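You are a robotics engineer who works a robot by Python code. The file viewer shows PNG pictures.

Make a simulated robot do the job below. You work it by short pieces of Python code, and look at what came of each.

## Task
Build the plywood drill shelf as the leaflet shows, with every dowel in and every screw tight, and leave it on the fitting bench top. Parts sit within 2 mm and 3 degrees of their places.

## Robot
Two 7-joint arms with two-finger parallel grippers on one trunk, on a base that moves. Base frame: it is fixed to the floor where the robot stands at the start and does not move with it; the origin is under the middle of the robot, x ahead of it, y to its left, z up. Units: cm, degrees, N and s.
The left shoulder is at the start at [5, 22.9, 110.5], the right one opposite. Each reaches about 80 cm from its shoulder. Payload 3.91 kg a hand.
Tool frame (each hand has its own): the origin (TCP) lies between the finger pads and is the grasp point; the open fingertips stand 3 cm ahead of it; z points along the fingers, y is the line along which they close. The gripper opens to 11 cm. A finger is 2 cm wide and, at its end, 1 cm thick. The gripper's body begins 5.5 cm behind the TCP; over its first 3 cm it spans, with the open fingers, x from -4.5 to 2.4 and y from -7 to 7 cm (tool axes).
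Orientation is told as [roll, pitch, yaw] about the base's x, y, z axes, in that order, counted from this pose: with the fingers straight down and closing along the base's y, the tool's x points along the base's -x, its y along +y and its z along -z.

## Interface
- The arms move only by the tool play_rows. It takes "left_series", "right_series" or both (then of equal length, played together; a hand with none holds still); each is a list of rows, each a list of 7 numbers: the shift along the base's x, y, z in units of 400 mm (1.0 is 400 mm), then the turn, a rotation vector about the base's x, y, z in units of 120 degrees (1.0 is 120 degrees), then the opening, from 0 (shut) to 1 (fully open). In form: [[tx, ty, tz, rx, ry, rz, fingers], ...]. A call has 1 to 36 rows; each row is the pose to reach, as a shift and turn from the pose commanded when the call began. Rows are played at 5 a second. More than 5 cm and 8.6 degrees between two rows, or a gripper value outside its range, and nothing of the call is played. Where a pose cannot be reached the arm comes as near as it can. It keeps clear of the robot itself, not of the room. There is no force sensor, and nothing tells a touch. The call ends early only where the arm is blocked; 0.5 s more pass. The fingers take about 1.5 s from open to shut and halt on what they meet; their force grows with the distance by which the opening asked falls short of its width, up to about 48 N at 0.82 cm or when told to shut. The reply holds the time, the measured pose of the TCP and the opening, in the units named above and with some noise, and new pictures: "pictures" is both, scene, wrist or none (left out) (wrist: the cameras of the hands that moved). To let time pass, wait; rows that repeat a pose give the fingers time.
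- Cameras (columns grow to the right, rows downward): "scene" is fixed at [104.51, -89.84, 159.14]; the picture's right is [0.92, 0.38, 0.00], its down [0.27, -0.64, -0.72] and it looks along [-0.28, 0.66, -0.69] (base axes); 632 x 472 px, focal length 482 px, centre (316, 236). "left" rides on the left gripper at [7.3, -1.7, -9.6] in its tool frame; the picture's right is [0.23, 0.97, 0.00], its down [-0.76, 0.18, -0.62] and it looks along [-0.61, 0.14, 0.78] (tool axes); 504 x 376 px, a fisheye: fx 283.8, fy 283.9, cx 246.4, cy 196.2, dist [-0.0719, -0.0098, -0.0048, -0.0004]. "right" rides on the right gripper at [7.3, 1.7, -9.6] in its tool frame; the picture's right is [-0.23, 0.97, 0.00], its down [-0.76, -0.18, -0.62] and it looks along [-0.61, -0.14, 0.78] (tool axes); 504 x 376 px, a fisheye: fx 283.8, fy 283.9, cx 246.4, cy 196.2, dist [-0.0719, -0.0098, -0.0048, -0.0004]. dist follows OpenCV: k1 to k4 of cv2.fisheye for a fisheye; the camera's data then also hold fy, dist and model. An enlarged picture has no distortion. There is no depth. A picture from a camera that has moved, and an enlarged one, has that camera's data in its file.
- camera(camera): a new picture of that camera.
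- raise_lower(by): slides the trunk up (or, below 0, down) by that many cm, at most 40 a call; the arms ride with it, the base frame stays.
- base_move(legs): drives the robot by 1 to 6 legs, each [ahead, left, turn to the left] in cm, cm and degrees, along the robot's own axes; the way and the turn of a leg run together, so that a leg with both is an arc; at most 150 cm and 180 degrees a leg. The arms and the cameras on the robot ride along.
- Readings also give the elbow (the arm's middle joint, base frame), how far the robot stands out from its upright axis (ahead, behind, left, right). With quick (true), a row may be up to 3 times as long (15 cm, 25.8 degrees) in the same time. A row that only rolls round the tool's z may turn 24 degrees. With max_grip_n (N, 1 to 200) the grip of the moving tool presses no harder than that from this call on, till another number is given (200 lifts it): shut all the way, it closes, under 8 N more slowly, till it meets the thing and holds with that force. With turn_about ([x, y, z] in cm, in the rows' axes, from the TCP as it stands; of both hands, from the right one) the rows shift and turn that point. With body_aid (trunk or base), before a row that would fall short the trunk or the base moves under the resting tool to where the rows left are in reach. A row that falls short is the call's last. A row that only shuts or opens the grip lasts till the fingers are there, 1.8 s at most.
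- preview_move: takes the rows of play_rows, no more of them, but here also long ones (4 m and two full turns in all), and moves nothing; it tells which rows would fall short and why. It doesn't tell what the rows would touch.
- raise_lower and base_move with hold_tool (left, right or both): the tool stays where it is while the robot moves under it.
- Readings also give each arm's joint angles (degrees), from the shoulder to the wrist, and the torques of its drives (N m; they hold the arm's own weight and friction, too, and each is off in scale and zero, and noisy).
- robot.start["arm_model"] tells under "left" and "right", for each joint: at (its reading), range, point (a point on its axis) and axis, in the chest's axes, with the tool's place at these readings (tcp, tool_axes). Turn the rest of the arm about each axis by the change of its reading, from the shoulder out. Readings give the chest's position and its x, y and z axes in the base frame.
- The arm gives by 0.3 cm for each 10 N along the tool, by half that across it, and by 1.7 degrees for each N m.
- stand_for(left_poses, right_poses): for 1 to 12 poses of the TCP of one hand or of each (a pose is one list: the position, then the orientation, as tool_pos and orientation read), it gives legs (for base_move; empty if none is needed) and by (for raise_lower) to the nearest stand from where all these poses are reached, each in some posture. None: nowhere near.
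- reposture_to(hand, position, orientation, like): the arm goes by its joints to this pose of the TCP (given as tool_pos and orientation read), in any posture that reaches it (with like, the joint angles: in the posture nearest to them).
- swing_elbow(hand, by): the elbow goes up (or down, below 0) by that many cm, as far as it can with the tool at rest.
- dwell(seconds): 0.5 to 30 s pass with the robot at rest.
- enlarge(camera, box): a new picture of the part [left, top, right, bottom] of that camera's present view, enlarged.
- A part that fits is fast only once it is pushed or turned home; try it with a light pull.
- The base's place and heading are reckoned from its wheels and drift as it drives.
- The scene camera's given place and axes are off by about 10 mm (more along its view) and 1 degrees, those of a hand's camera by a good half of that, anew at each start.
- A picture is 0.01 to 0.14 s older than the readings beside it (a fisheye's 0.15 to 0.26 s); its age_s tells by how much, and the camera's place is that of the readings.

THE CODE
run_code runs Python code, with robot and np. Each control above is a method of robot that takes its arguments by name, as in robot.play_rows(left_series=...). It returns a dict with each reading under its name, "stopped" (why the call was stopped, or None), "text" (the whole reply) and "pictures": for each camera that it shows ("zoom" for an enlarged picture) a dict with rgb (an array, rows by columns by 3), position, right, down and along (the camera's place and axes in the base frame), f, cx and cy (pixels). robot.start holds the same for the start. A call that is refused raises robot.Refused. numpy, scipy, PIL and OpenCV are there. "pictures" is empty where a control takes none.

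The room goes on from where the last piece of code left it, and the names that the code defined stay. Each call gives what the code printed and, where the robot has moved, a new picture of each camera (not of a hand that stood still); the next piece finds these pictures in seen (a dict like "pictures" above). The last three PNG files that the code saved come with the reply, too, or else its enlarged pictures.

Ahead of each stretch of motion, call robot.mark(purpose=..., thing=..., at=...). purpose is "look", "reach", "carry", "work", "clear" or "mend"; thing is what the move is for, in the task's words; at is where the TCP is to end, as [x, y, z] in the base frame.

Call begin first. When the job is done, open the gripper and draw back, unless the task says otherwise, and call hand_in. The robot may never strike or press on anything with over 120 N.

Request:
begin()

```text
The code runs in /workdir/runs/start0.
time: 0.0
left_tool_pos: [53.18, 18.61, 104.01]
left_orientation: [0.0, -0.1, 0.0]
left_width: 11.0
left_joint angles: [99.9, 33.1, -82.5, 78.0, -84.4, 104.2, -133.9]
left_joint torques: [13.24, 0.03, 6.21, -1.03, 0.01, 0.08, -0.03]
left_elbow: [31.78, 38.3, 115.79]
right_tool_pos: [37.21, -18.97, 106.88]
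right_orientation: [0.0, 0.0, 0.0]
right_width: 11.0
right_joint angles: [92.9, 46.4, -62.8, 115.8, -74.3, 115.2, -106.6]
right_joint torques: [11.35, 0.2, 5.15, -2.47, 0.01, -0.12, -0.03]
right_elbow: [27.82, -43.93, 112.46]
trunk travel left (down, up): [-32.5, 17.8]
robot x, y, heading: [0.07, 0.07, -0.2]
stands out: [58.0, 29.5, 44.8, 51.0]
chest position: [-0.09, 0.03, 110.5]
chest axes: [[1.0, 0.0, 0.0], [0.0, 1.0, 0.0], [0.0, 0.0, 1.0]]
at 0 s; pictures: scene, right, left
```

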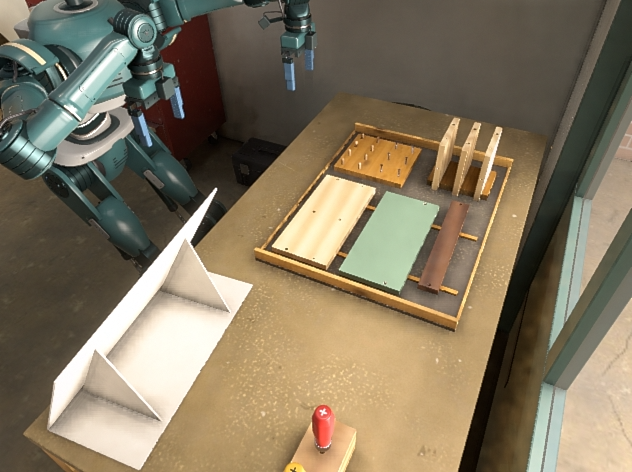

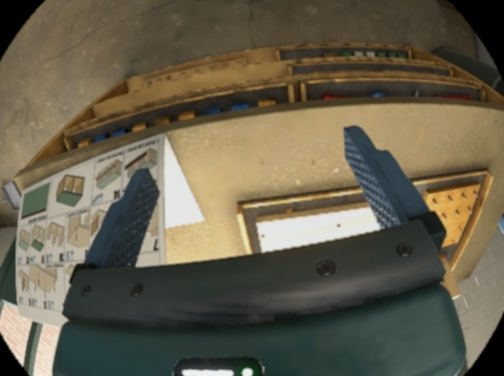

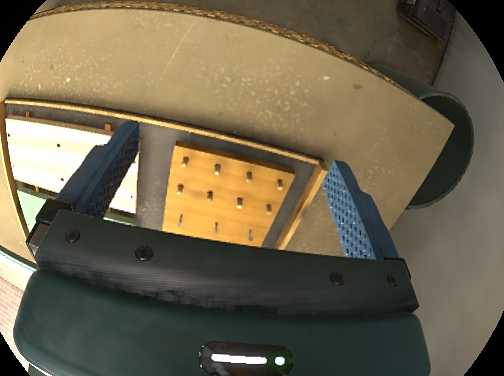

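```python
import json
print({k:v for k,v in robot.start.items() if k not in ('pictures','text')})
for k,p in robot.start['pictures'].items():
    print(k,{a:b for a,b in p.items() if a!='rgb'})
r=robot.enlarge(camera='right',box=[10,125,180,325])
print(r['text'])
r=robot.enlarge(camera='scene',box=[320,100,530,240])
r=robot.enlarge(camera='scene',box=[240,160,480,340])
```

```text
{'stopped': None, 'time': 0.0, 'left_tool_pos': [53.18, 18.61, 104.01], 'left_orientation': [0.0, -0.1, 0.0], 'left_width': 11.0, 'left_joint angles': [99.9, 33.1, -82.5, 78.0, -84.4, 104.2, -133.9], 'left_joint torques': [13.24, 0.03, 6.21, -1.03, 0.01, 0.08, -0.03], 'left_elbow': [31.78, 38.3, 115.79], 'right_tool_pos': [37.21, -18.97, 106.88], 'right_orientation': [0.0, 0.0, 0.0], 'right_width': 11.0, 'right_joint angles': [92.9, 46.4, -62.8, 115.8, -74.3, 115.2, -106.6], 'right_joint torques': [11.35, 0.2, 5.15, -2.47, 0.01, -0.12, -0.03], 'right_elbow': [27.82, -43.93, 112.46], 'trunk travel left (down, up)': [-32.5, 17.8], 'robot x, y, heading': [0.07, 0.07, -0.2], 'stands out': [58.0, 29.5, 44.8, 51.0], 'chest position': [-0.09, 0.03, 110.5], 'chest axes': [[1.0, 0.0, 0.0], [0.0, 1.0, 0.0], [0.0, 0.0, 1.0]], 'arm_model': {'left': {'at': [99.89, 33.1, -82.54, 77.97, -84.39, 104.24, -133.87], 'range': [[-66.0, 170.0], [-23.0, 147.0], [-147.0, 147.0], [2.0, 144.0], [-164.0, 164.0], [-115.0, 115.0], [-172.0, 172.0]], 'point': [[5.0, 16.46, 0.0], [5.0, 22.9, 0.0], [12.67, 27.98, 1.34], [31.61, 38.17, 4.9], [39.46, 32.88, 7.45], [53.17, 18.63, 12.47], [53.17, 18.63, 6.97]], 'axis': [[0.0, -1.0, 0.0], [-0.1717, 0.0, 0.9852], [-0.8253, -0.5461, -0.1438], [0.2401, -0.1088, -0.9646], [-0.672, 0.6985, -0.246], [0.7207, 0.6933, -0.0002], [0.0001, 0.0002, 1.0]], 'slides': [False, False, False, False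, False, False, False], 'tcp': [53.16, 18.63, -6.53], 'tool_axes': [[-1.0, -0.0003, 0.0001], [-0.0003, 1.0, -0.0002], [-0.0001, -0.0002, -1.0]]}, 'right': {'at': [92.92, 46.37, -62.8, 115.78, -74.32, 115.16, -106.58], 'range': [[-66.0, 170.0], [-23.0, 147.0], [-147.0, 147.0], [2.0, 144.0], [-164.0, 164.0], [-115.0, 115.0], [-172.0, 172.0]], 'point': [[5.0, -16.46, 0.0], [5.0, -22.9, 0.0], [11.41, -29.63, 0.33], [27.6, -44.11, 2.07], [31.86, -36.55, 6.64], [37.13, -18.86, 15.32], [37.13, -18.86, 9.82]], 'axis': [[0.0, -1.0, 0.0], [0.051, 0.0, -0.9987], [0.6891, -0.7238, 0.0352], [-0.3758, -0.3154, 0.8714], [0.2583, 0.8674, 0.4253], [-0.9584, 0.2854, 0.0001], [0.0, 0.0001, -1.0]], 'slides': [False, False, False, False, False, False, False], 'tcp': [37.13, -18.86, -3.68], 'tool_axes': [[-1.0, 0.0001, 0.0], [0.0001, 1.0, 0.0001], [0.0, 0.0001, -1.0]]}}}
scene {'position': array([104.51, -89.84, 159.14]), 'right': array([0.9237, 0.383 , 0.    ]), 'down': array([ 0.2659, -0.6414, -0.7196]), 'along': array([-0.2756,  0.6648, -0.6944]), 'f': 481.6, 'cx': 316.0, 'cy': 236.0, 'age_s': 0.032}
right {'position': array([ 29.8 , -17.01, 116.36]), 'right': array([2.272e-01, 9.738e-01, 2.000e-04]), 'down': array([ 0.7624, -0.1781,  0.6222]), 'along': array([ 0.606 , -0.1413, -0.7829]), 'f': 283.8, 'cx': 246.4, 'cy': 196.2, 'fy': 283.9, 'dist': array([-0.0719, -0.0098, -0.0048, -0.0004]), 'model': 'fisheye', 'age_s': 0.209}
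left {'position': array([ 45.85,  16.99, 113.48]), 'right': array([-2.260e-01,  9.742e-01,  1.000e-04]), 'down': array([0.7623, 0.1767, 0.6226]), 'along': array([ 0.6065,  0.1408, -0.7825]), 'f': 283.8, 'cx': 246.4, 'cy': 196.2, 'fy': 283.9, 'dist': array([-0.0719, -0.0098, -0.0048, -0.0004]), 'model': 'fisheye', 'age_s': 0.168}
1.37 times; it has an f, cx and cy of its own
at 0 s; pictures: 002_zoom.png, 003_zoom.png, 004_zoom.png
```

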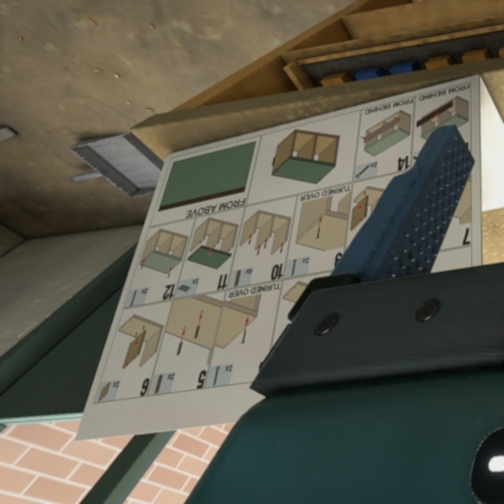

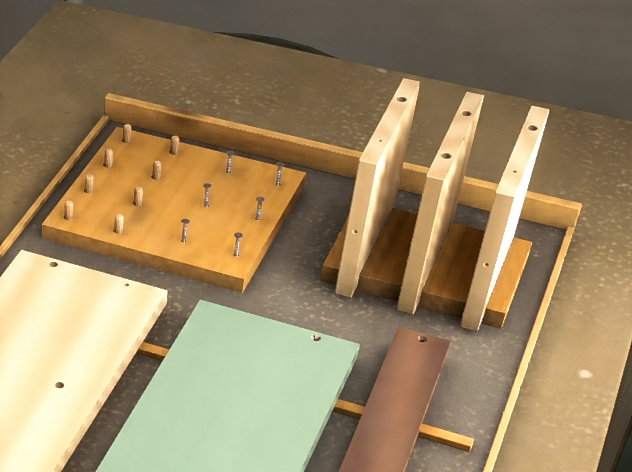

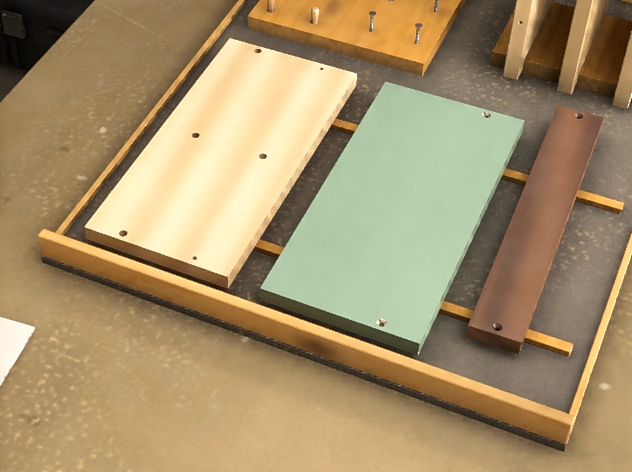

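```python
import cv2, numpy as np
from PIL import Image
from scipy.spatial.transform import Rotation as Rot
def ray(p,u,v):
    if p.get('model')=='fisheye':
        K=np.array([[p['f'],0,p['cx']],[0,p['fy'],p['cy']],[0,0,1]])
        xd=(u-p['cx'])/p['f']; yd=(v-p['cy'])/p['fy']
        td=np.hypot(xd,yd); k=p['dist']; th=td
        for _ in range(20):
            f=th*(1+k[0]*th**2+k[1]*th**4+k[2]*th**6+k[3]*th**8)-td
            df=1+3*k[0]*th**2+5*k[1]*th**4+7*k[2]*th**6+9*k[3]*th**8
            th-=f/df
        s=np.sin(th)/max(td,1e-9)
        d=xd*s*np.array(p['right'])+yd*s*np.array(p['down'])+np.cos(th)*np.array(p['along'])
    else:
        d=(u-p['cx'])/p['f']*np.array(p['right'])+(v-p['cy'])/p.get('fy',p['f'])*np.array(p['down'])+np.array(p['along'])
    return np.array(p['position'],float), d/np.linalg.norm(d)
def proj(p,X):
    X=np.asarray(X,float)-np.array(p['position'])
    x=X@np.array(p['right']); y=X@np.array(p['down']); z=X@np.array(p['along'])
    if p.get('model')=='fisheye':
        r=np.hypot(x,y); th=np.arctan2(r,z); k=p['dist']
        td=th*(1+k[0]*th**2+k[1]*th**4+k[2]*th**6+k[3]*th**8)
        return np.stack([p['cx']+p['f']*td*x/np.maximum(r,1e-9),p['cy']+p['fy']*td*y/np.maximum(r,1e-9)],-1)
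    return np.stack([p['cx']+p['f']*x/z,p['cy']+p.get('fy',p['f'])*y/z],-1)
def onz(p,u,v,z):
    o,d=ray(p,u,v); return o+d*(z-o[2])/d[2]
def tri(obs):
    A=np.zeros((3,3));b=np.zeros(3);L=[]
    for p,u,v in obs:
        o,d=ray(p,u,v);M=np.eye(3)-np.outer(d,d);A+=M;b+=M@o;L.append((o,d))
    X=np.linalg.solve(A,b)
    return X,[float(np.linalg.norm(np.cross(X-o,d))) for o,d in L]
def save(img,name,scale=1):
    im=Image.fromarray(np.asarray(img).astype(np.uint8))
    if scale!=1: im=im.resize((int(im.width*scale),int(im.height*scale)),Image.LANCZOS)
    im.save(name)
def zoom(cam,box):
    r=robot.enlarge(camera=cam,box=[int(round(b)) for b in box]); return r['pictures']['zoom']
np.set_printoptions(precision=2,suppress=True,linewidth=160)
S0=robot.start['pictures']['scene']; L0=robot.start['pictures']['left']; R0=robot.start['pictures']['right']
z1=zoom('left',[150,120,330,260]); z2=zoom('scene',[250,370,390,472]); z3=zoom('left',[0,80,170,240])
print({a:b for a,b in z1.items() if a!='rgb'}, z1['rgb'].shape)
```

```text
{'position': array([ 45.85,  16.99, 113.48]), 'right': array([-0.23,  0.97,  0.  ]), 'down': array([0.76, 0.18, 0.62]), 'along': array([ 0.61,  0.14, -0.78]), 'f': 737.3, 'cx': 271.4, 'cy': 270.3, 'age_s': 0.168} (504, 504, 3)
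at 0 s; pictures: 005_zoom.png, 006_zoom.png, 007_zoom.png
```

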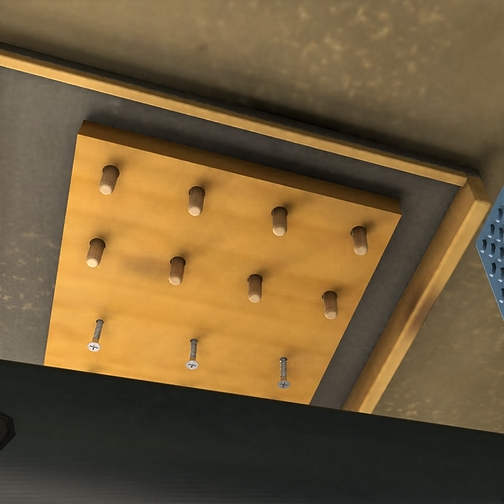

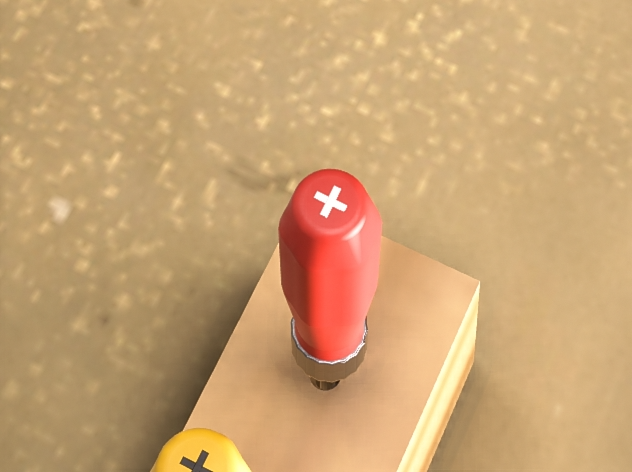

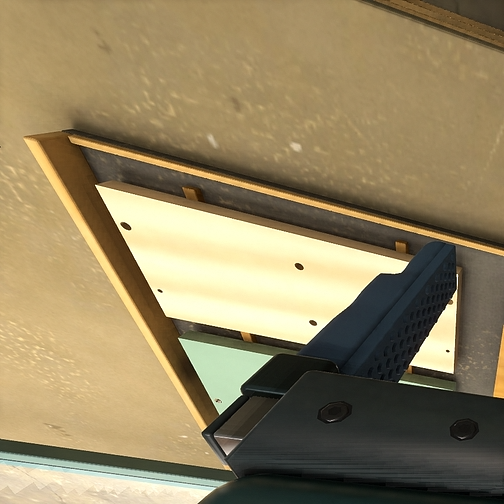

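```python
zs=zoom('scene',[320,100,530,240]); zs2=zoom('scene',[240,160,480,340])
# holes of bottom board
for nm,a,b in [('h_near_R',(z3,125.5,226.5),(zs2,123,233)),('h_mid_near',(z3,299,266),(zs2,195.5,135)),('h_mid_far',(z3,313,323),(zs2,262.5,156)),('pilotR',(z3,160,291),(zs2,194.5,258)),('pilotL',(z3,447,351),(zs2,321.5,69)),
  ('holder cornerNR',(z1,78,134),(zs,41,227)),('dowel0 top',(z1,106,189),(zs,69,203)),('dowel3 top',(z1,361,249),(zs,127,126)),('screw0',(z1,94,346),(zs,185.5,221)),('screw2',(z1,284,384),(zs,230,153)),
  ('tray corner',(z3,24,137),(zs2,39,237))]:
    X,e=tri([a,b]);print(nm,X,np.round(e,2))
for nm,a,b in [('leaf top left',(R0,166,134),(S0,216,188)),('leafbase',(R0,204,221),(S0,252,285))]:
    X,e=tri([a,b]);print(nm,X,np.round(e,2))
```

```text
h_near_R [ 68.   -21.86  80.89] [0.96 0.96]
h_mid_near [68.84 -7.82 80.9 ] [1.08 1.08]
h_mid_far [75.8 -8.3 80.9] [1.06 1.06]
pilotR [ 74.93 -22.34  80.86] [0.98 0.98]
pilotL [76.77  5.7  80.89] [1.2 1.2]
holder cornerNR [66.44 12.05 80.1 ] [1.11 1.11]
dowel0 top [68.34 13.99 81.87] [1.2 1.2]
dowel3 top [69.24 28.04 81.77] [1.33 1.33]
screw0 [79.33 14.35 82.39] [1.26 1.26]
screw2 [80.15 26.33 82.3 ] [1.31 1.31]
tray corner [ 61.51 -25.11  81.12] [0.98 0.98]
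leaf top left [ 45.23 -23.45  90.99] [6.99 6.99]
leafbase [ 64.59 -32.53  77.67] [1. 1.]
at 0 s; pictures: 008_zoom.png, 009_zoom.png
```

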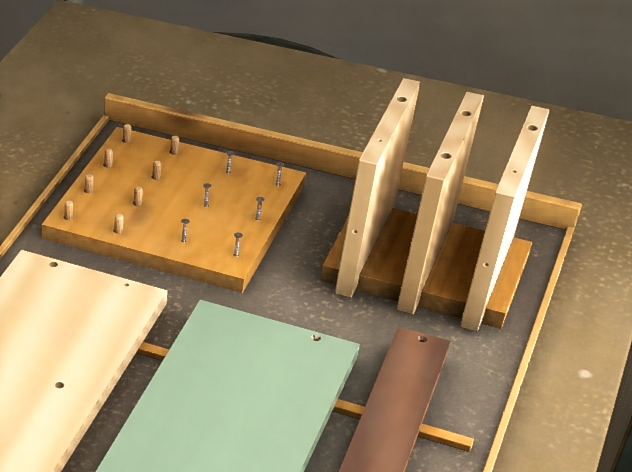

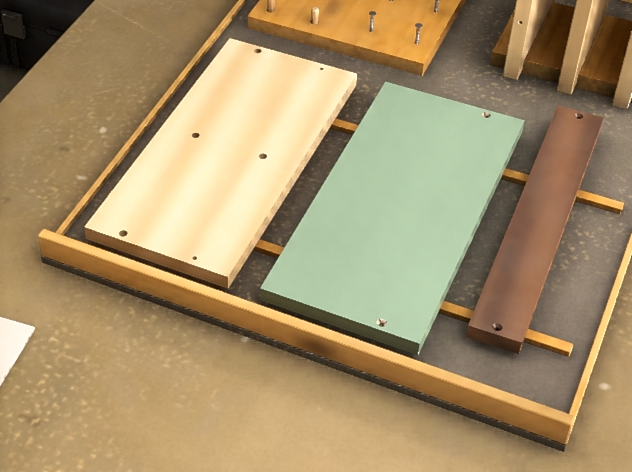

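```python
for nm,uv in [('lb1',(252,285)),('lb2',(140,470)),('lb3',(47,430)),('bench NR',(24,434)),('bench NL',(337,94)),('bench FL',(545,138)),('bench F',(464,470)),('sd block',(340,470))]:
    print(nm,onz(S0,*uv,77.7))
for nm,uv in [('l bottom L',(166,134)),('l bottom R',(22,187))]:
    print(nm,onz(R0,*uv,77.7))
X,e=tri([(R0,165,263),(S0,216,188)]);print(X,e)
za=zoom('right',[10,125,130,245]); zb=zoom('right',[10,215,130,335]); zc=zoom('scene',[0,170,300,472])
```

```text
lb1 [ 65.12 -31.63  77.7 ]
lb2 [ 66.76 -73.21  77.7 ]
lb3 [ 47.88 -73.91  77.7 ]
bench NR [ 44.78 -75.95  77.7 ]
bench NL [51.53 57.19 77.7 ]
bench FL [120.79  55.43  77.7 ]
bench F [115.23 -53.11  77.7 ]
sd block [ 96.68 -60.8   77.7 ]
l bottom L [ 44.88 -33.34  77.7 ]
l bottom R [ 44.96 -75.01  77.7 ]
[ 54.29 -29.28  97.94] [3.433116759108374, 3.4331167591083624]
at 0 s; pictures: 010_zoom.png, 011_zoom.png, 012_zoom.png
```

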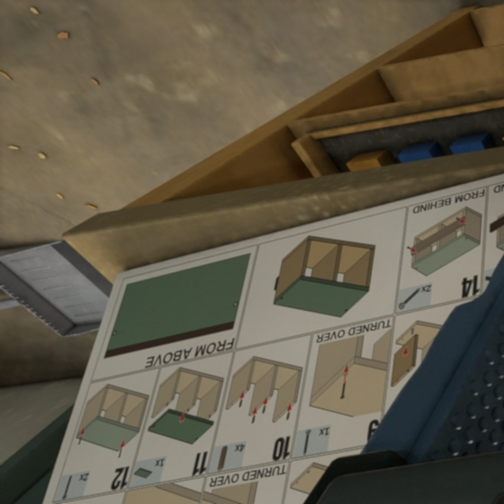

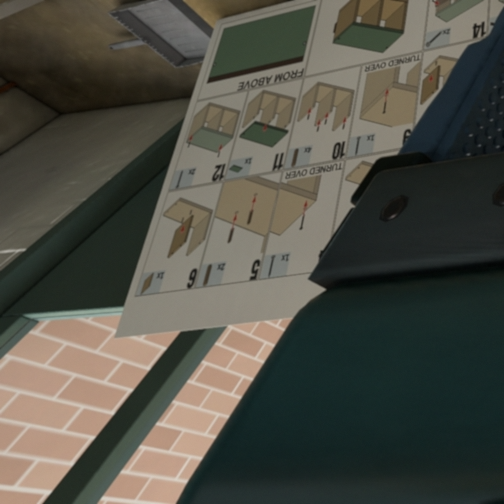

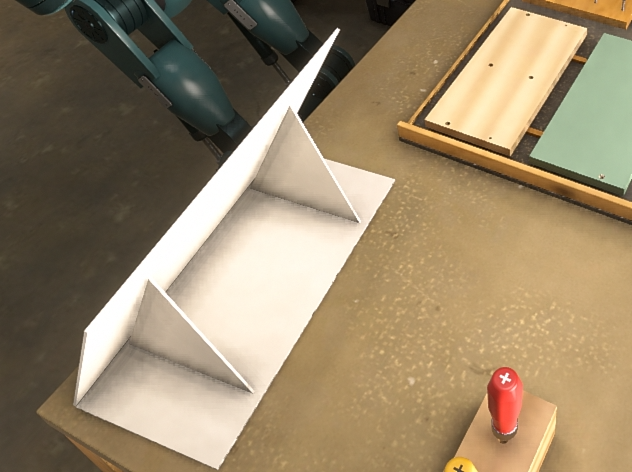

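```python
from scipy.spatial.transform import Slerp
RD=np.diag([-1.,1,-1])
def o2R(o): return Rot.from_euler('xyz',o,degrees=True).as_matrix()@RD
def R2o(R): return Rot.from_matrix(R@RD.T).as_euler('xyz',degrees=True)
CAMT={'left':dict(p=np.array([7.3,-1.7,-9.6])),'right':dict(p=np.array([7.3,1.7,-9.6]))}
st=robot.start
for h in ('left','right'):
    R=o2R(st[h+'_orientation']);P=np.array(st[h+'_tool_pos']);c=st['pictures'][h]
    CAMT[h]['p']=R.T@(c['position']-P); CAMT[h]['R']=R.T@np.stack([c['right'],c['down'],c['along']],1)
    print(h,CAMT[h])
def camat(h,P,R):
    c=dict(st['pictures'][h]); c.pop('rgb'); M=R@CAMT[h]['R']
    c.update(position=np.array(P)+R@CAMT[h]['p'],right=M[:,0],down=M[:,1],along=M[:,2]); return c
# leaflet top corners
o,d=ray(S0,216,188); print(o+d*(-31.8-o[1])/d[1]); o,d=ray(S0,53,381); print(o+d*(-73.6-o[1])/d[1])
```

```text
left {'p': array([ 7.31, -1.62, -9.48]), 'R': array([[ 0.23, -0.76, -0.61],
       [ 0.97,  0.18,  0.14],
       [-0.  , -0.62,  0.78]])}
right {'p': array([ 7.41,  1.96, -9.48]), 'R': array([[-0.23, -0.76, -0.61],
       [ 0.97, -0.18, -0.14],
       [-0.  , -0.62,  0.78]])}
[ 60.35 -31.8  103.47]
[ 61.21 -73.6  102.78]
at 0 s; pictures: none, as the robot has not moved
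```

```python
leaf=np.array([[45.5,-33,77.7],[46.5,-75,77.7],[61,-74,103],[60,-32,103.4]])
for P,o in [([33,-45,112],[0,-35,-8]),([30,-42,112],[0,-35,-15]),([28,-40,112],[0,-35,-18]),([30,-40,114],[0,-35,-20]),([28,-42,110],[0,-40,-15])]:
    c=camat('right',P,o2R(o)); print(P,o,c['position'],proj(c,leaf).round().tolist())
def pose_rows(P0,R0,wps,g0,speed=4.0,rspeed=7.5):
    pass
print(robot.stand_for(right_poses=[[100,0,82,0,0,0]]))
print(robot.stand_for(right_poses=[[80,-8,82,0,0,0]]))
print(robot.stand_for(left_poses=[[85,25,82,0,0,0]]))
```

```text
[33, -45, 112] [0, -35, -8] [ 21.88 -41.46 115.52] [[317.0, -16.0], [96.0, 76.0], [138.0, 221.0], [384.0, 166.0]]
[30, -42, 112] [0, -35, -15] [ 19.39 -37.13 115.52] [[312.0, -7.0], [114.0, 94.0], [163.0, 226.0], [386.0, 168.0]]
[28, -40, 112] [0, -35, -18] [ 17.66 -34.58 115.52] [[308.0, 1.0], [124.0, 103.0], [174.0, 228.0], [384.0, 172.0]]
[30, -40, 114] [0, -35, -20] [ 19.86 -34.22 117.52] [[303.0, -14.0], [124.0, 94.0], [174.0, 217.0], [386.0, 153.0]]
[28, -42, 110] [0, -40, -15] [ 17.14 -37.06 112.5 ] [[316.0, -9.0], [114.0, 90.0], [167.0, 219.0], [386.0, 168.0]]
{'stopped': None, 'text': 'legs: None\nby: None', 'legs': None, 'by': None, 'pictures': {}}
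{'stopped': None, 'text': 'legs: [[15.0, 7.5, 0.0], [0.0, 0.0, 30.0]]\nby: -10.0', 'legs': [[15.0, 7.5, 0.0], [0.0, 0.0, 30.0]], 'by': -10.0, 'pictures': {}}
{'stopped': None, 'text': 'legs: [[15.0, 15.0, 0.0], [0.0, 0.0, -60.0]]\nby: 0.0', 'legs': [[15.0, 15.0, 0.0], [0.0, 0.0, -60.0]], 'by': 0.0, 'pictures': {}}
at 0 s; pictures: scene
```

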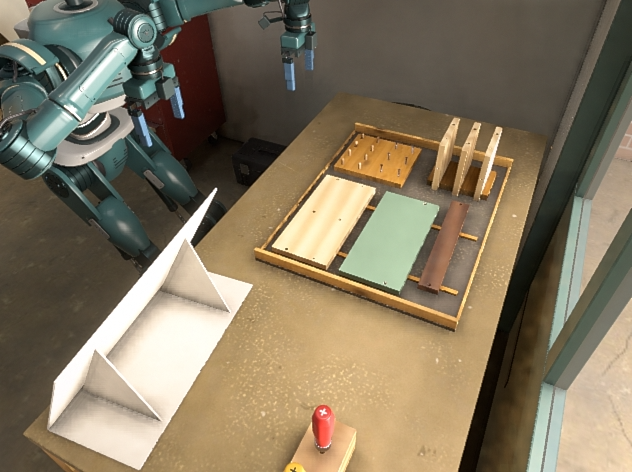

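```python
from scipy.optimize import minimize
maskR=np.zeros((376,504),np.uint8)
cv2.fillPoly(maskR,[np.array([[0,376],[60,330],[72,266],[100,212],[143,166],[160,180],[158,205],[140,264],[395,220],[348,165],[343,127],[362,125],[392,155],[440,212],[470,330],[504,376]])],255)
circ=np.zeros((376,504),np.uint8);cv2.circle(circ,(246,196),262,255,-1);circ[0]=0;circ[:,0]=0;circ[:,-1]=0
freeR=cv2.distanceTransform(((maskR==0)&(circ>0)).astype(np.uint8),cv2.DIST_L2,5)
g=np.array([leaf[0]*(1-a)*(1-b)+leaf[1]*a*(1-b)+leaf[2]*a*b+leaf[3]*(1-a)*b for a in np.linspace(0,1,9) for b in np.linspace(0,0.88,7)])
rng=np.random.default_rng(0);best=[]
for i in range(20000):
    P=np.array([rng.uniform(24,38),rng.uniform(-48,-20),rng.uniform(104,122)]);o=[rng.uniform(-35,15),rng.uniform(-50,-5),rng.uniform(-50,15)]
    uv=proj(camat('right',P,o2R(o)),g).round().astype(int)
    if (uv<0).any() or (uv[:,0]>503).any() or (uv[:,1]>375).any(): continue
    m=freeR[uv[:,1],uv[:,0]].min()
    if m>4:
        area=cv2.contourArea(uv[[0,6,-1,-7]].astype(np.float32))
        best.append((area,m,P,o))
best.sort(key=lambda b:-b[0])
for b in best[:12]: print(b[0],b[1],b[2],np.round(b[3]))
```

```text
31443.0 6.3968997 [ 28.36 -43.89 114.03] [ -7. -36.  14.]
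30003.5 7.0 [ 35.36 -36.15 115.85] [-17. -25.  12.]
29457.0 7.0 [ 29.71 -47.91 118.66] [ -2. -32.  10.]
28850.5 8.0 [ 26.77 -39.53 113.9 ] [-10. -38.  11.]
28429.0 4.3938 [ 36.66 -29.87 110.76] [-33. -20.   4.]
27962.0 14.581398 [ 36.74 -40.28 120.67] [-10. -19.  13.]
27959.0 6.0 [ 28.36 -41.4  117.66] [ -5. -35.  14.]
27760.5 8.5907 [ 33.3  -30.51 111.04] [-33. -22.   8.]
27660.5 13.0 [ 29.47 -35.55 114.75] [-24. -30.  13.]
26990.0 8.0 [ 32.29 -33.03 115.42] [-20. -29.   9.]
26822.0 10.0 [ 25.76 -38.64 115.27] [-15. -37.  11.]
26553.5 13.396898 [ 35.5  -36.23 119.83] [-12. -19.  14.]
at 0 s; pictures: none, as the robot has not moved
```

```python
CMD={h:dict(P=np.array(st[h+'_tool_pos'],float),R=o2R(st[h+'_orientation']),g=1.0) for h in ('left','right')}
LAST={'r':st}
def rv(R): return Rot.from_matrix(R).as_rotvec(degrees=True)
def Rv(v): return Rot.from_rotvec(v,degrees=True).as_matrix()
def dense_path(h,wps,blend=3.0):
    # wps: list of dict(P,R,g,v) ; returns dense samples with cost in rows
    P,R,g=CMD[h]['P'],CMD[h]['R'],CMD[h]['g']; segs=[]
    for w in wps:
        P1=np.array(w.get('P',P),float);R1=w.get('R',R);g1=w.get('g',g)
        v=w.get('v',4.0);wv=w.get('w',7.0)
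        n=max(np.linalg.norm(P1-P)/v,np.linalg.norm(rv(R1@R.T))/wv,abs(g1-g)/w.get('gv',0.2),w.get('n',0),1e-3)
        segs.append((P,R,g,P1,R1,g1,n));P,R,g=P1,R1,g1
    return segs
def samp(segs,t):
    for (P,R,g,P1,R1,g1,n) in segs:
        if t<=n+1e-9:
            a=max(t,0)/n; return P+(P1-P)*a, Rv(rv(R1@R.T)*a)@R, g+(g1-g)*a
        t-=n
    return P1,R1,g1
def poses_for(h,wps,N=None,smooth=0.8):
    segs=dense_path(h,wps);T=sum(s[-1] for s in segs)
    e=min(1.0,T/2)  # ease
    Nn=int(np.ceil(T+e-1e-6)) if N is None else N
    out=[]
    for i in range(1,Nn+1):
        s=i/Nn*(T+e)
        t= s*s/(2*e) if s<e else (T-(T+e-s)**2/(2*e) if s>T else s-e/2)
        w=min(smooth,t,T-t)
        if len(segs)>1 and w>1e-3:
            ss=[samp(segs,t+d*w) for d in (-1,-.5,0,.5,1)]
            Pm=np.mean([a[0] for a in ss],0);Rm=Rot.from_matrix([a[1] for a in ss]).mean().as_matrix();out.append((Pm,Rm,ss[2][2]))
        else: out.append(samp(segs,t))
    return out
def to_rows(h,poses):
    P0,R0_=CMD[h]['P'],CMD[h]['R']
    return [list(map(float,np.r_[(P-P0)/40,rv(R@R0_.T)/120,np.clip(g,0,1)])) for P,R,g in poses]
def show(r,hs=('left','right')):
    for h in hs:
        dP=np.array(r[h+'_tool_pos'])-CMD[h]['P'];dR=rv(o2R(r[h+'_orientation'])@CMD[h]['R'].T)
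        print(h,r[h+'_tool_pos'],r[h+'_orientation'],'w',r[h+'_width'],'err',dP,dR,'q',r[h+'_joint angles'])
    if r.get('stopped'): print('STOPPED',r['stopped'])
def sync(h,r=None):
    r=r or LAST['r'];CMD[h]['P']=np.array(r[h+'_tool_pos'],float);CMD[h]['R']=o2R(r[h+'_orientation'])
def play(ps,pictures='none',quiet=False,**kw):
    n=max(len(p) for p in ps.values());ps={h:p+[p[-1]]*(n-len(p)) for h,p in ps.items()}
    i=0
    while i<n:
        j=min(n,i+36)
        r=robot.play_rows(pictures=pictures if j==n else 'none',**{h+'_series':to_rows(h,p[i:j]) for h,p in ps.items()},**kw)
        LAST['r']=r
        for h,p in ps.items(): CMD[h].update(P=p[j-1][0],R=p[j-1][1],g=p[j-1][2])
        if r.get('stopped'):
            show(r,ps.keys());print(r['text'])
            for h in ps: sync(h,r)
            raise RuntimeError('stopped: '+str(r['stopped']))
        i=j
    if not quiet: show(r,ps.keys())
    return r
def plan(left=None,right=None,smooth=0.8):
    W={h:(w if isinstance(w,list) else [w]) for h,w in (('left',left),('right',right)) if w is not None}
    N=max(len(poses_for(h,w,smooth=smooth)) for h,w in W.items())
    return {h:poses_for(h,w,N,smooth=smooth) for h,w in W.items()}
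def move(left=None,right=None,smooth=0.8,**kw): return play(plan(left,right,smooth),**kw)
def preview(left=None,right=None):
    ps=plan(left,right);n=len(next(iter(ps.values())));idx=np.unique(np.linspace(0,n-1,min(n,36)).round().astype(int))
    r=robot.preview_move(**{h+'_series':to_rows(h,[p[i] for i in idx]) for h,p in ps.items()});print(r['text']);return r
w=dict(P=[33,-38,117],R=o2R([-14,-26,12]))
pr=preview(right=w)
```

```text
every row is in reach
at 0 s; pictures: scene
```

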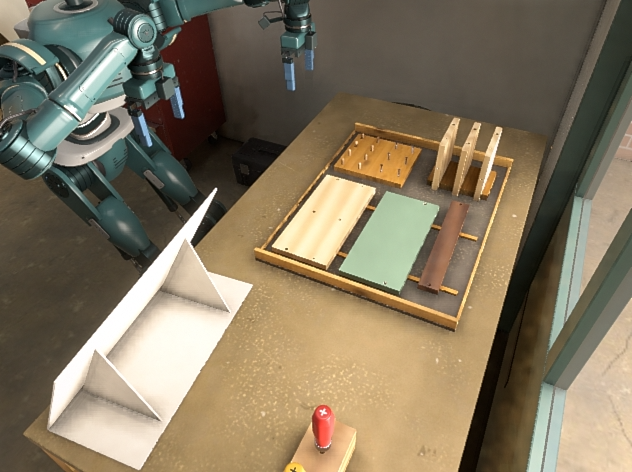

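```python
def tiles(cam,boxes): return [zoom(cam,b) for b in boxes]
CAL=[]
CAL.append(dict(cam='right',P=CMD['right']['P'].copy(),R=CMD['right']['R'].copy(),full=R0,z=tiles('right',[[230,170,330,270],[310,160,410,260],[410,160,500,250],[150,120,250,240]])))
robot.mark(purpose='look',thing='leaflet',at=[33,-38,117])
r=move(right=w,pictures='both')
print(r.keys())
RL=r['pictures']['right']
print(proj(RL,leaf))
```

```text
right [32.88, -37.92, 116.91] [-13.6, -26.0, 12.0] w 11.0 err [-0.12  0.08 -0.09] [0.35 0.07 0.18] q [119.4, 82.3, -67.7, 124.0, -82.6, 115.0, -149.2]
dict_keys(['stopped', 'text', 'time', 'left_tool_pos', 'left_orientation', 'left_width', 'left_joint angles', 'left_joint torques', 'left_elbow', 'right_tool_pos', 'right_orientation', 'right_width', 'right_joint angles', 'right_joint torques', 'right_elbow', "right joints allow a turn about the tool's z of", 'trunk travel left (down, up)', 'robot x, y, heading', 'stands out', 'chest position', 'chest axes', 'pictures'])
[[307.35  13.61]
 [ 99.7   41.34]
 [ 86.77 176.45]
 [313.45 186.49]]
at 2 s; pictures: scene, right, 020_zoom.png, 021_zoom.png, 022_zoom.png
```

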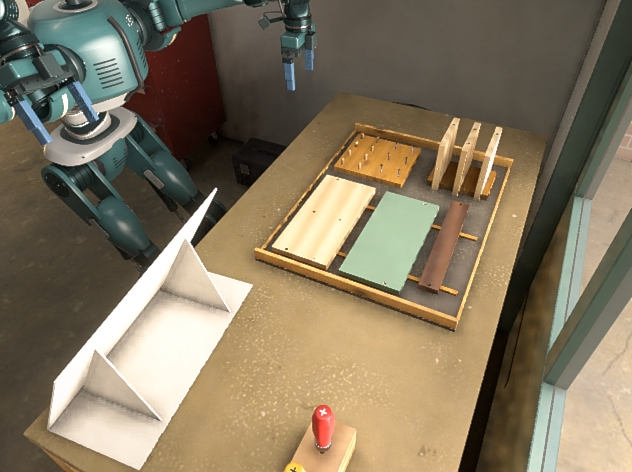

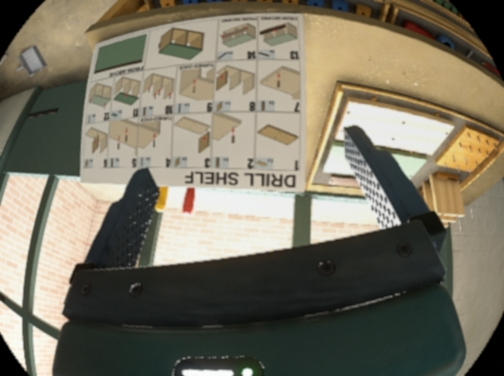

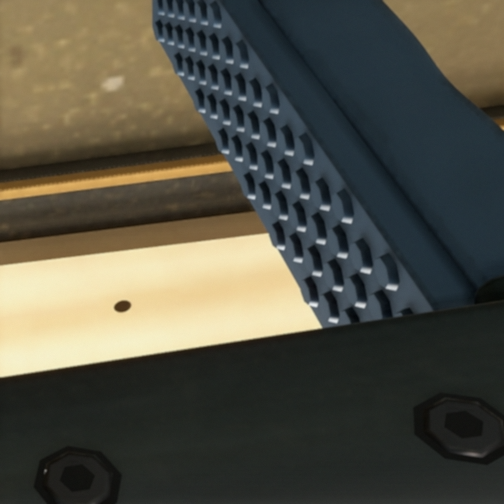

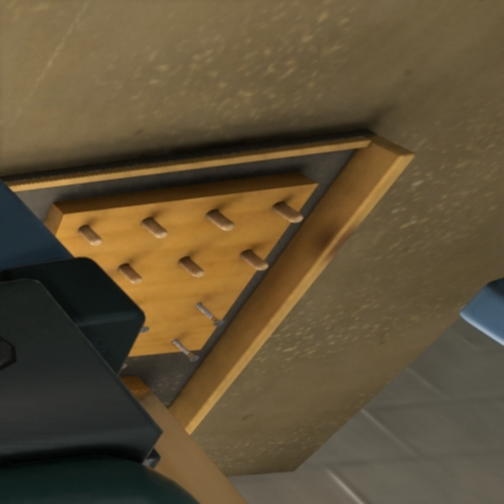

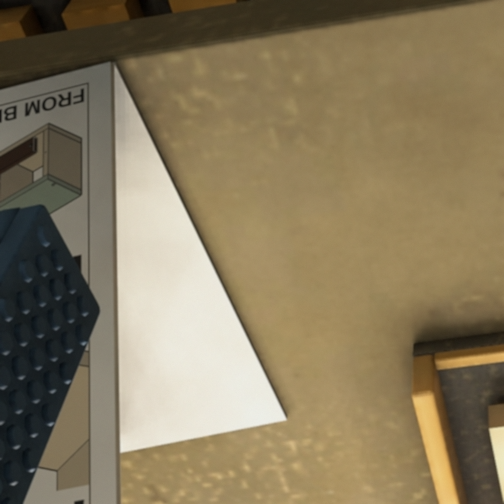

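```python
def mosaic(cam,full,corners_uv,Wp,Hp,size=60,step=45):
    # corners TL,TR,BR,BL in full picture
    Rc=np.stack([full['right'],full['down'],full['along']],1)
    ds=np.array([Rc.T@ray(full,*c)[1] for c in corners_uv]);n=ds[:,:2]/ds[:,2:]
    H=cv2.getPerspectiveTransform(np.float32([[0,0],[Wp,0],[Wp,Hp],[0,Hp]]),np.float32(n))
    uu,vv=np.meshgrid(np.arange(Wp),np.arange(Hp));D=np.stack([uu,vv,np.ones_like(uu)],-1)@H.T;D=(D/D[...,2:])@Rc.T
    acc=np.zeros((Hp,Wp,3));wt=np.zeros((Hp,Wp));c=np.array(corners_uv)
    for x in np.arange(c[:,0].min()-5,c[:,0].max()-size+step,step):
        for y in np.arange(max(0,c[:,1].min()-5),c[:,1].max()-size+step,step):
            z=zoom(cam,[x,y,x+size,y+size]);uv=proj(z,D+z['position']).astype(np.float32)
            im=cv2.remap(z['rgb'],uv[...,0],uv[...,1],cv2.INTER_CUBIC);hh,ww=z['rgb'].shape[:2]
            wgt=np.clip(np.minimum(np.minimum(uv[...,0],ww-1-uv[...,0]),np.minimum(uv[...,1],hh-1-uv[...,1])),0,None)**3
            acc+=im*wgt[...,None];wt+=wgt
    return (acc/np.maximum(wt,1e-6)[...,None]).astype(np.uint8)
LEAF=mosaic('right',RL,[(305,193),(80,181),(95,44),(303,15)],2100,1485)
L2=np.clip((LEAF.astype(float)/np.percentile(LEAF,97,axis=(0,1))*245),0,255).astype(np.uint8)
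save(L2,'leaf.png',0.7);save(L2[150:1050,:1050],'leafA.png');save(L2[150:1050,1050:],'leafB.png')
```

```text
at 2 s; pictures: leaf.png, leafA.png, leafB.png
```

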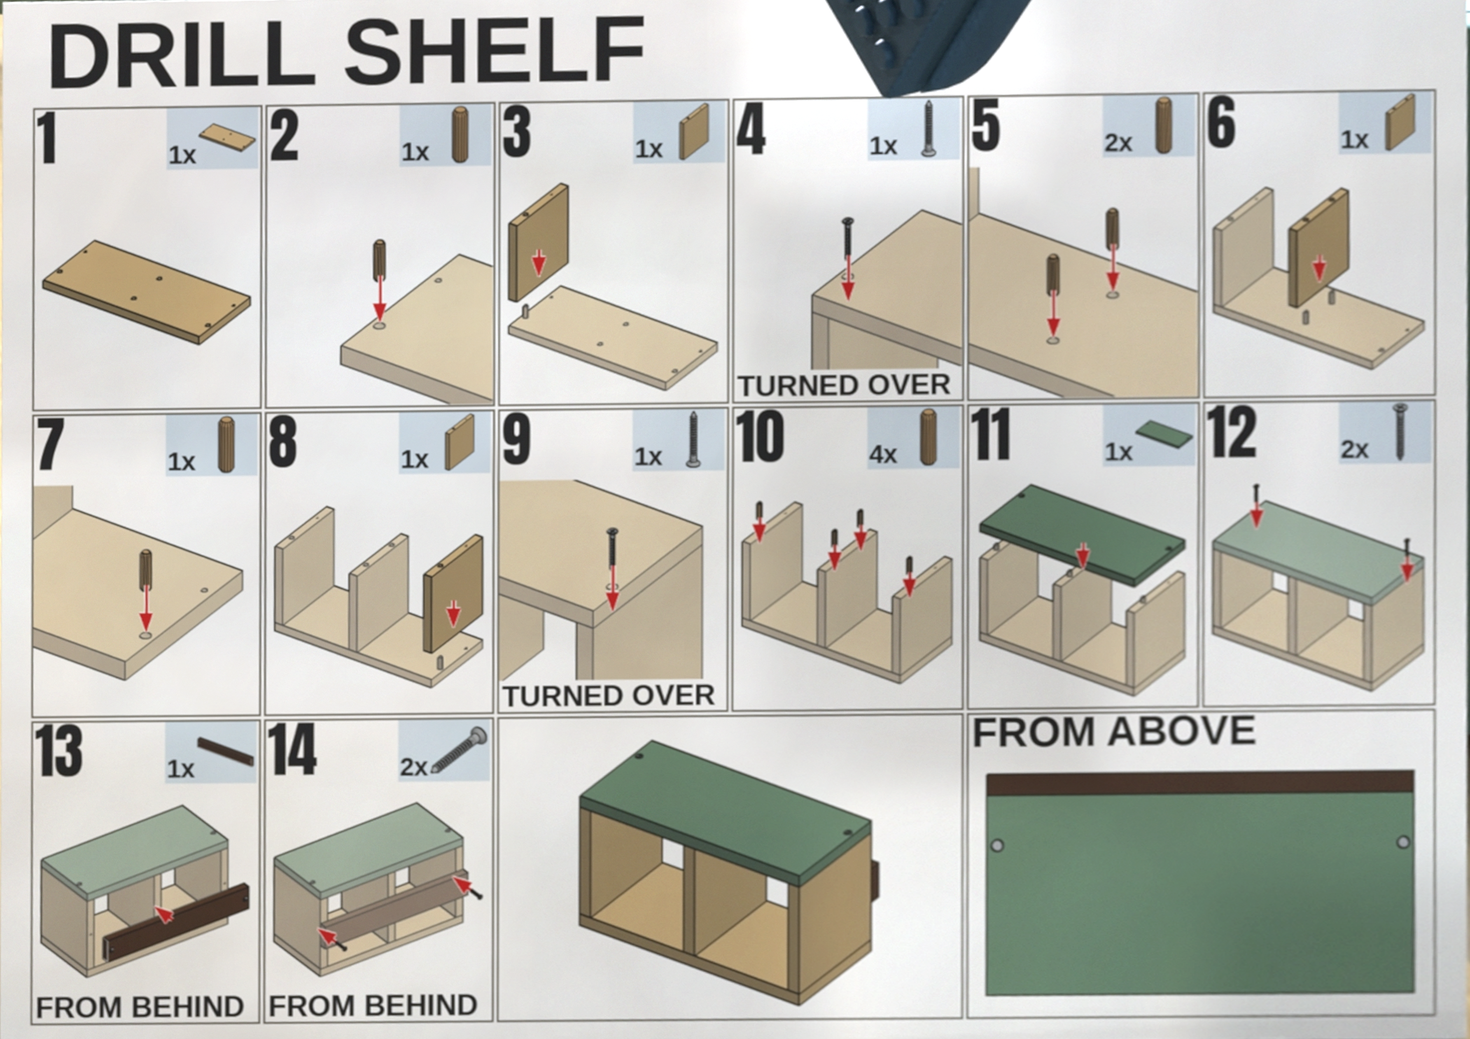

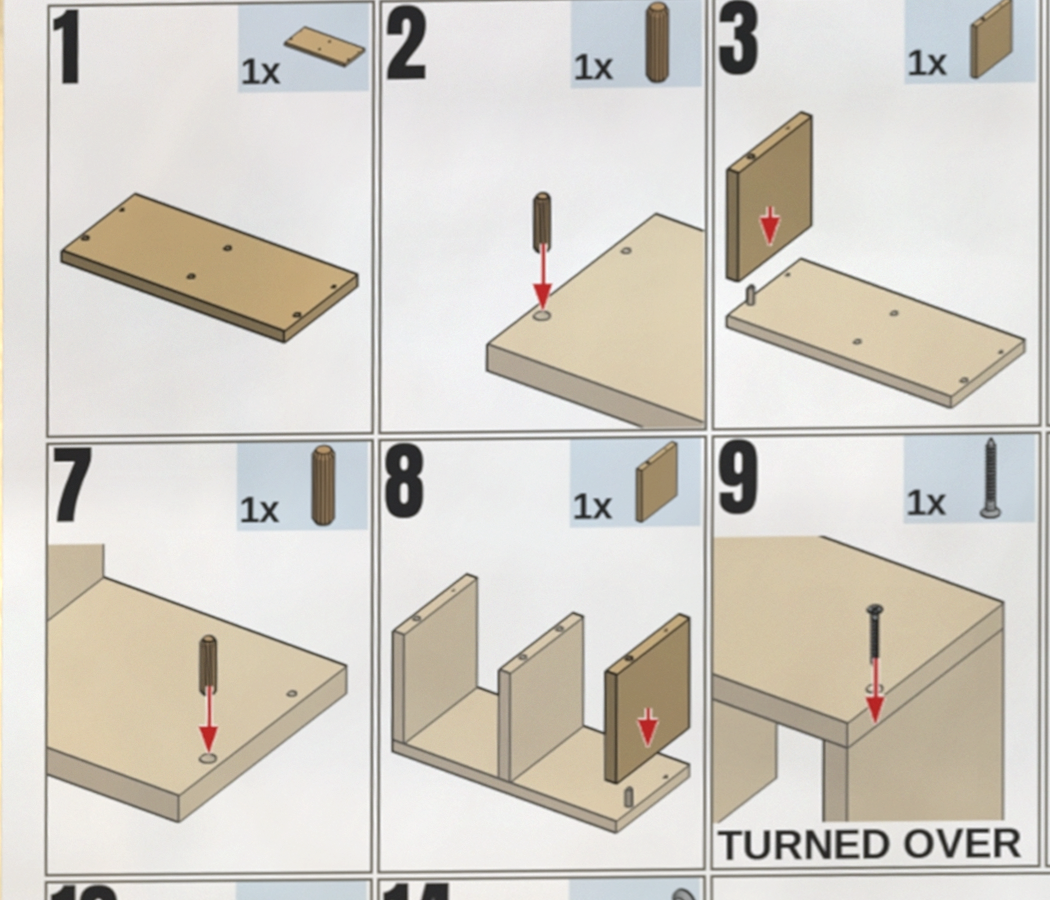

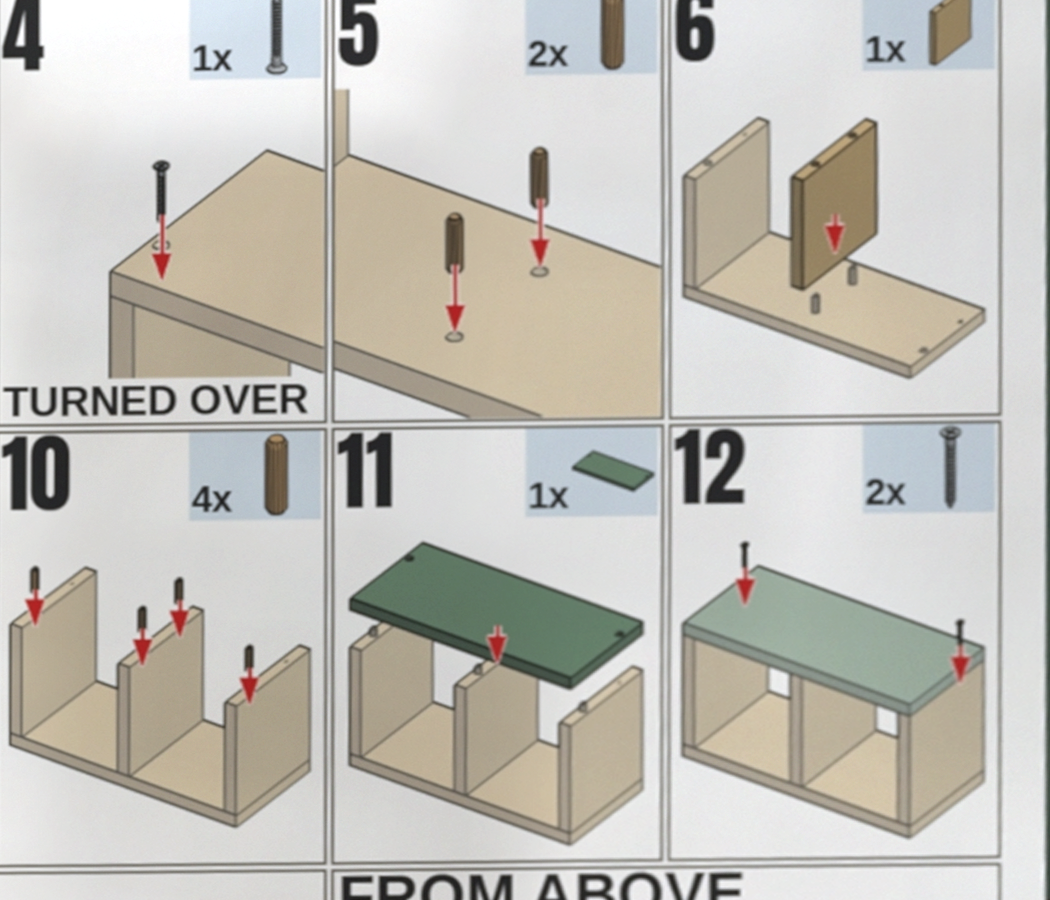

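```python
save(L2[1010:1485,:750],'leafC.png',1.8);save(L2[1010:1485,700:],'leafD.png',1.0)
za=zoom('right',[130,160,230,260]);zb=zoom('right',[0,60,160,300])
save(np.hstack([za['rgb'][::-1,::-1],zb['rgb'][::-1,::-1]]),'sd.png')
```

```text
at 2 s; pictures: leafC.png, leafD.png, sd.png
```

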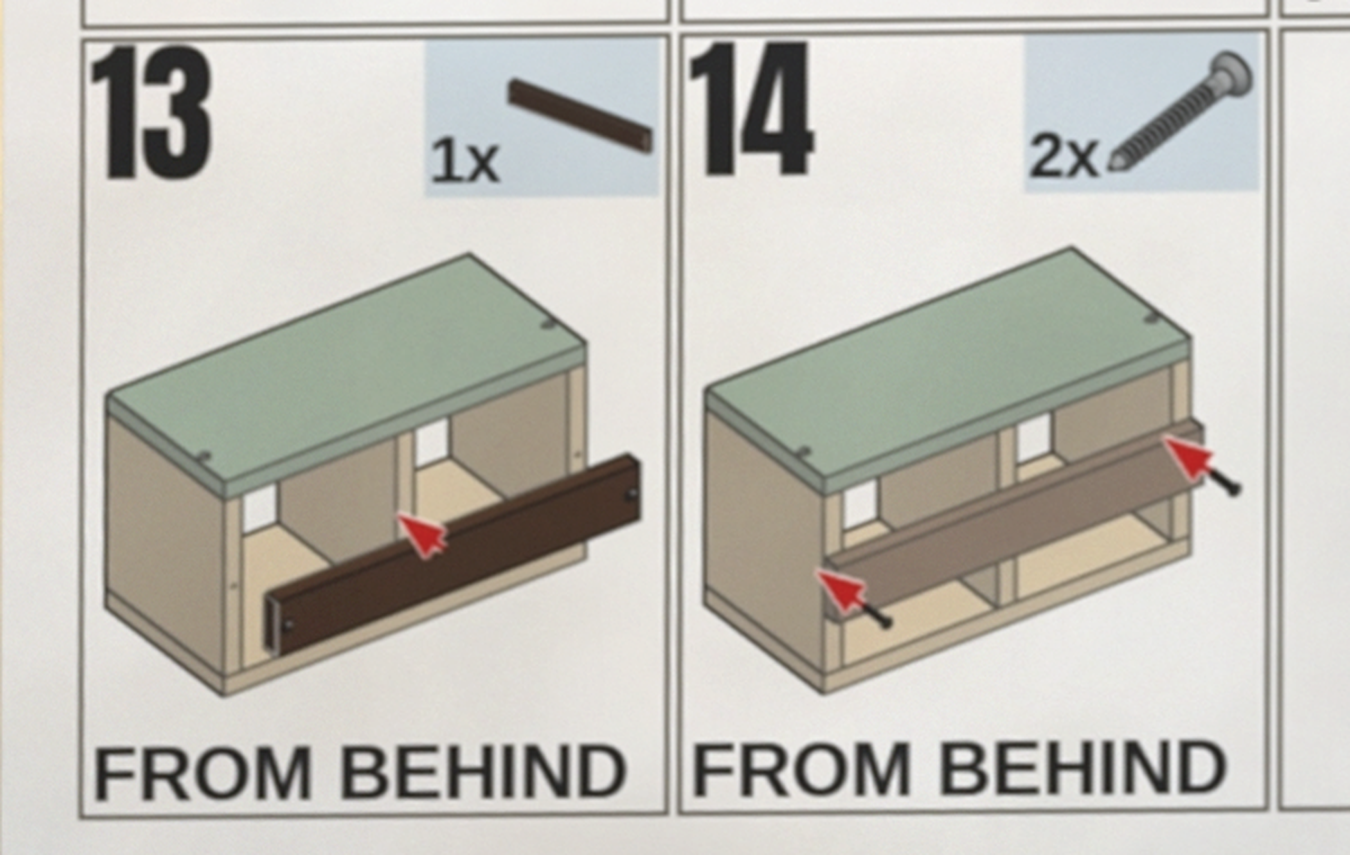

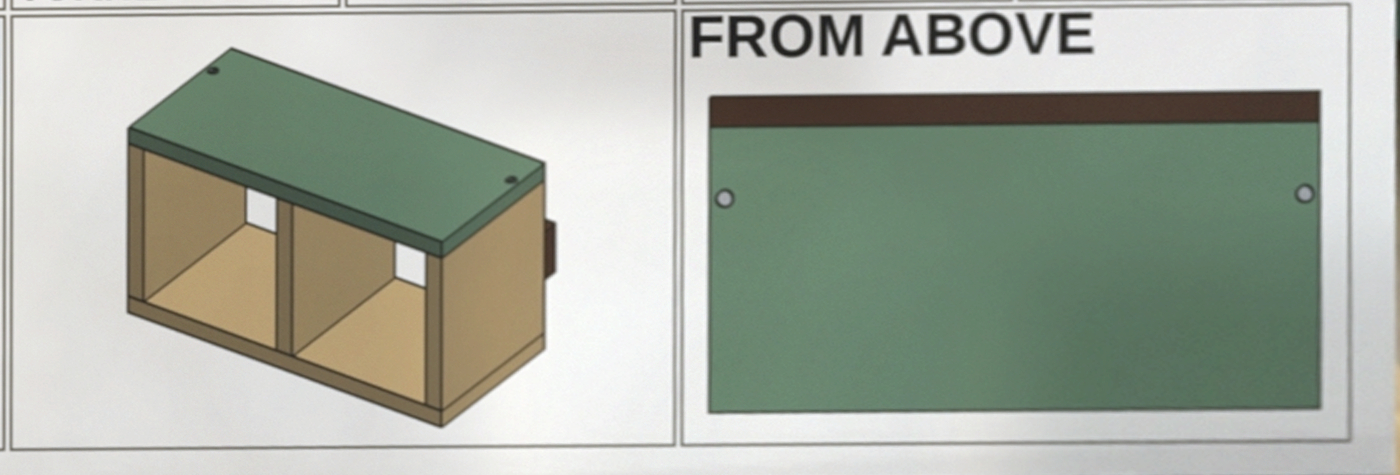

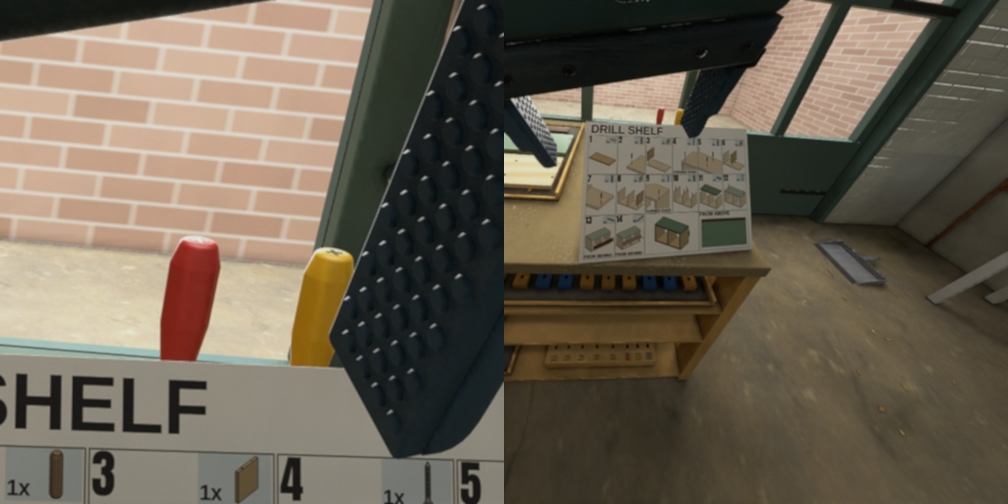

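```python
np.set_printoptions(precision=4)
for z in (za,zb,RL): print({a:b for a,b in z.items() if a!='rgb'})
for i in range(3):
    r=robot.camera(camera='right');print({a:b for a,b in r['pictures']['right'].items() if a in('position','right','along')})
print(r.keys(), r['text'])
r=robot.enlarge(camera='right',box=[300,80,420,200]);print(r.keys())
z=r['pictures']['zoom'];print({a:b for a,b in z.items() if a!='rgb'})
z=zoom('right',[380,110,480,230]);print({a:b for a,b in z.items() if a!='rgb'})
z=zoom('scene',[30,120,230,320]);print({a:b for a,b in z.items() if a!='rgb'})
np.set_printoptions(precision=2)
```

```text
{'position': array([ 21.85, -36.16, 121.73]), 'right': array([ 0.1024,  0.9889, -0.1076]), 'down': array([0.396 , 0.0587, 0.9164]), 'along': array([ 0.9125, -0.1364, -0.3856]), 'f': 1280.3, 'cx': 578.2, 'cy': 181.6, 'age_s': 0.215}
{'position': array([ 21.85, -36.16, 121.73]), 'right': array([ 0.1024,  0.9889, -0.1076]), 'down': array([0.396 , 0.0587, 0.9164]), 'along': array([ 0.9125, -0.1364, -0.3856]), 'f': 179.4, 'cx': 384.4, 'cy': 384.4, 'age_s': 0.215}
{'position': array([ 21.85, -36.16, 121.73]), 'right': array([ 0.1024,  0.9889, -0.1076]), 'down': array([0.396 , 0.0587, 0.9164]), 'along': array([ 0.9125, -0.1364, -0.3856]), 'f': 283.8, 'cx': 246.4, 'cy': 196.2, 'fy': 283.9, 'dist': array([-0.0719, -0.0098, -0.0048, -0.0004]), 'model': 'fisheye', 'age_s': 0.215}
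{'position': array([ 21.85, -36.16, 121.73]), 'right': array([ 0.1024,  0.9889, -0.1076]), 'along': array([ 0.9125, -0.1364, -0.3856])}
{'position': array([ 21.85, -36.16, 121.73]), 'right': array([ 0.1024,  0.9889, -0.1076]), 'along': array([ 0.9125, -0.1364, -0.3856])}
{'position': array([ 21.85, -36.16, 121.73]), 'right': array([ 0.1024,  0.9889, -0.1076]), 'along': array([ 0.9125, -0.1364, -0.3856])}
dict_keys(['stopped', 'text', 'taken', 'pictures']) taken
dict_keys(['stopped', 'text', '2.87 times; it has an f, cx and cy of its own', 'pictures'])
{'position': array([ 21.85, -36.16, 121.73]), 'right': array([ 0.1024,  0.9889, -0.1076]), 'down': array([0.396 , 0.0587, 0.9164]), 'along': array([ 0.9125, -0.1364, -0.3856]), 'f': 814.9, 'cx': -156.4, 'cy': 466.2, 'age_s': 0.215}
{'position': array([ 21.85, -36.16, 121.73]), 'right': array([ 0.1024,  0.9889, -0.1076]), 'down': array([0.396 , 0.0587, 0.9164]), 'along': array([ 0.9125, -0.1364, -0.3856]), 'f': 636.9, 'cx': -332.2, 'cy': 349.7, 'age_s': 0.215}
{'position': array([104.51, -89.84, 159.14]), 'right': array([0.9237, 0.383 , 0.    ]), 'down': array([ 0.2659, -0.6414, -0.7196]), 'along': array([-0.2756,  0.6648, -0.6944]), 'f': 1136.6, 'cx': 745.8, 'cy': 273.8, 'age_s': 0.037}
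at 2 s; pictures: 050_zoom.png, 051_zoom.png, 052_zoom.png
```

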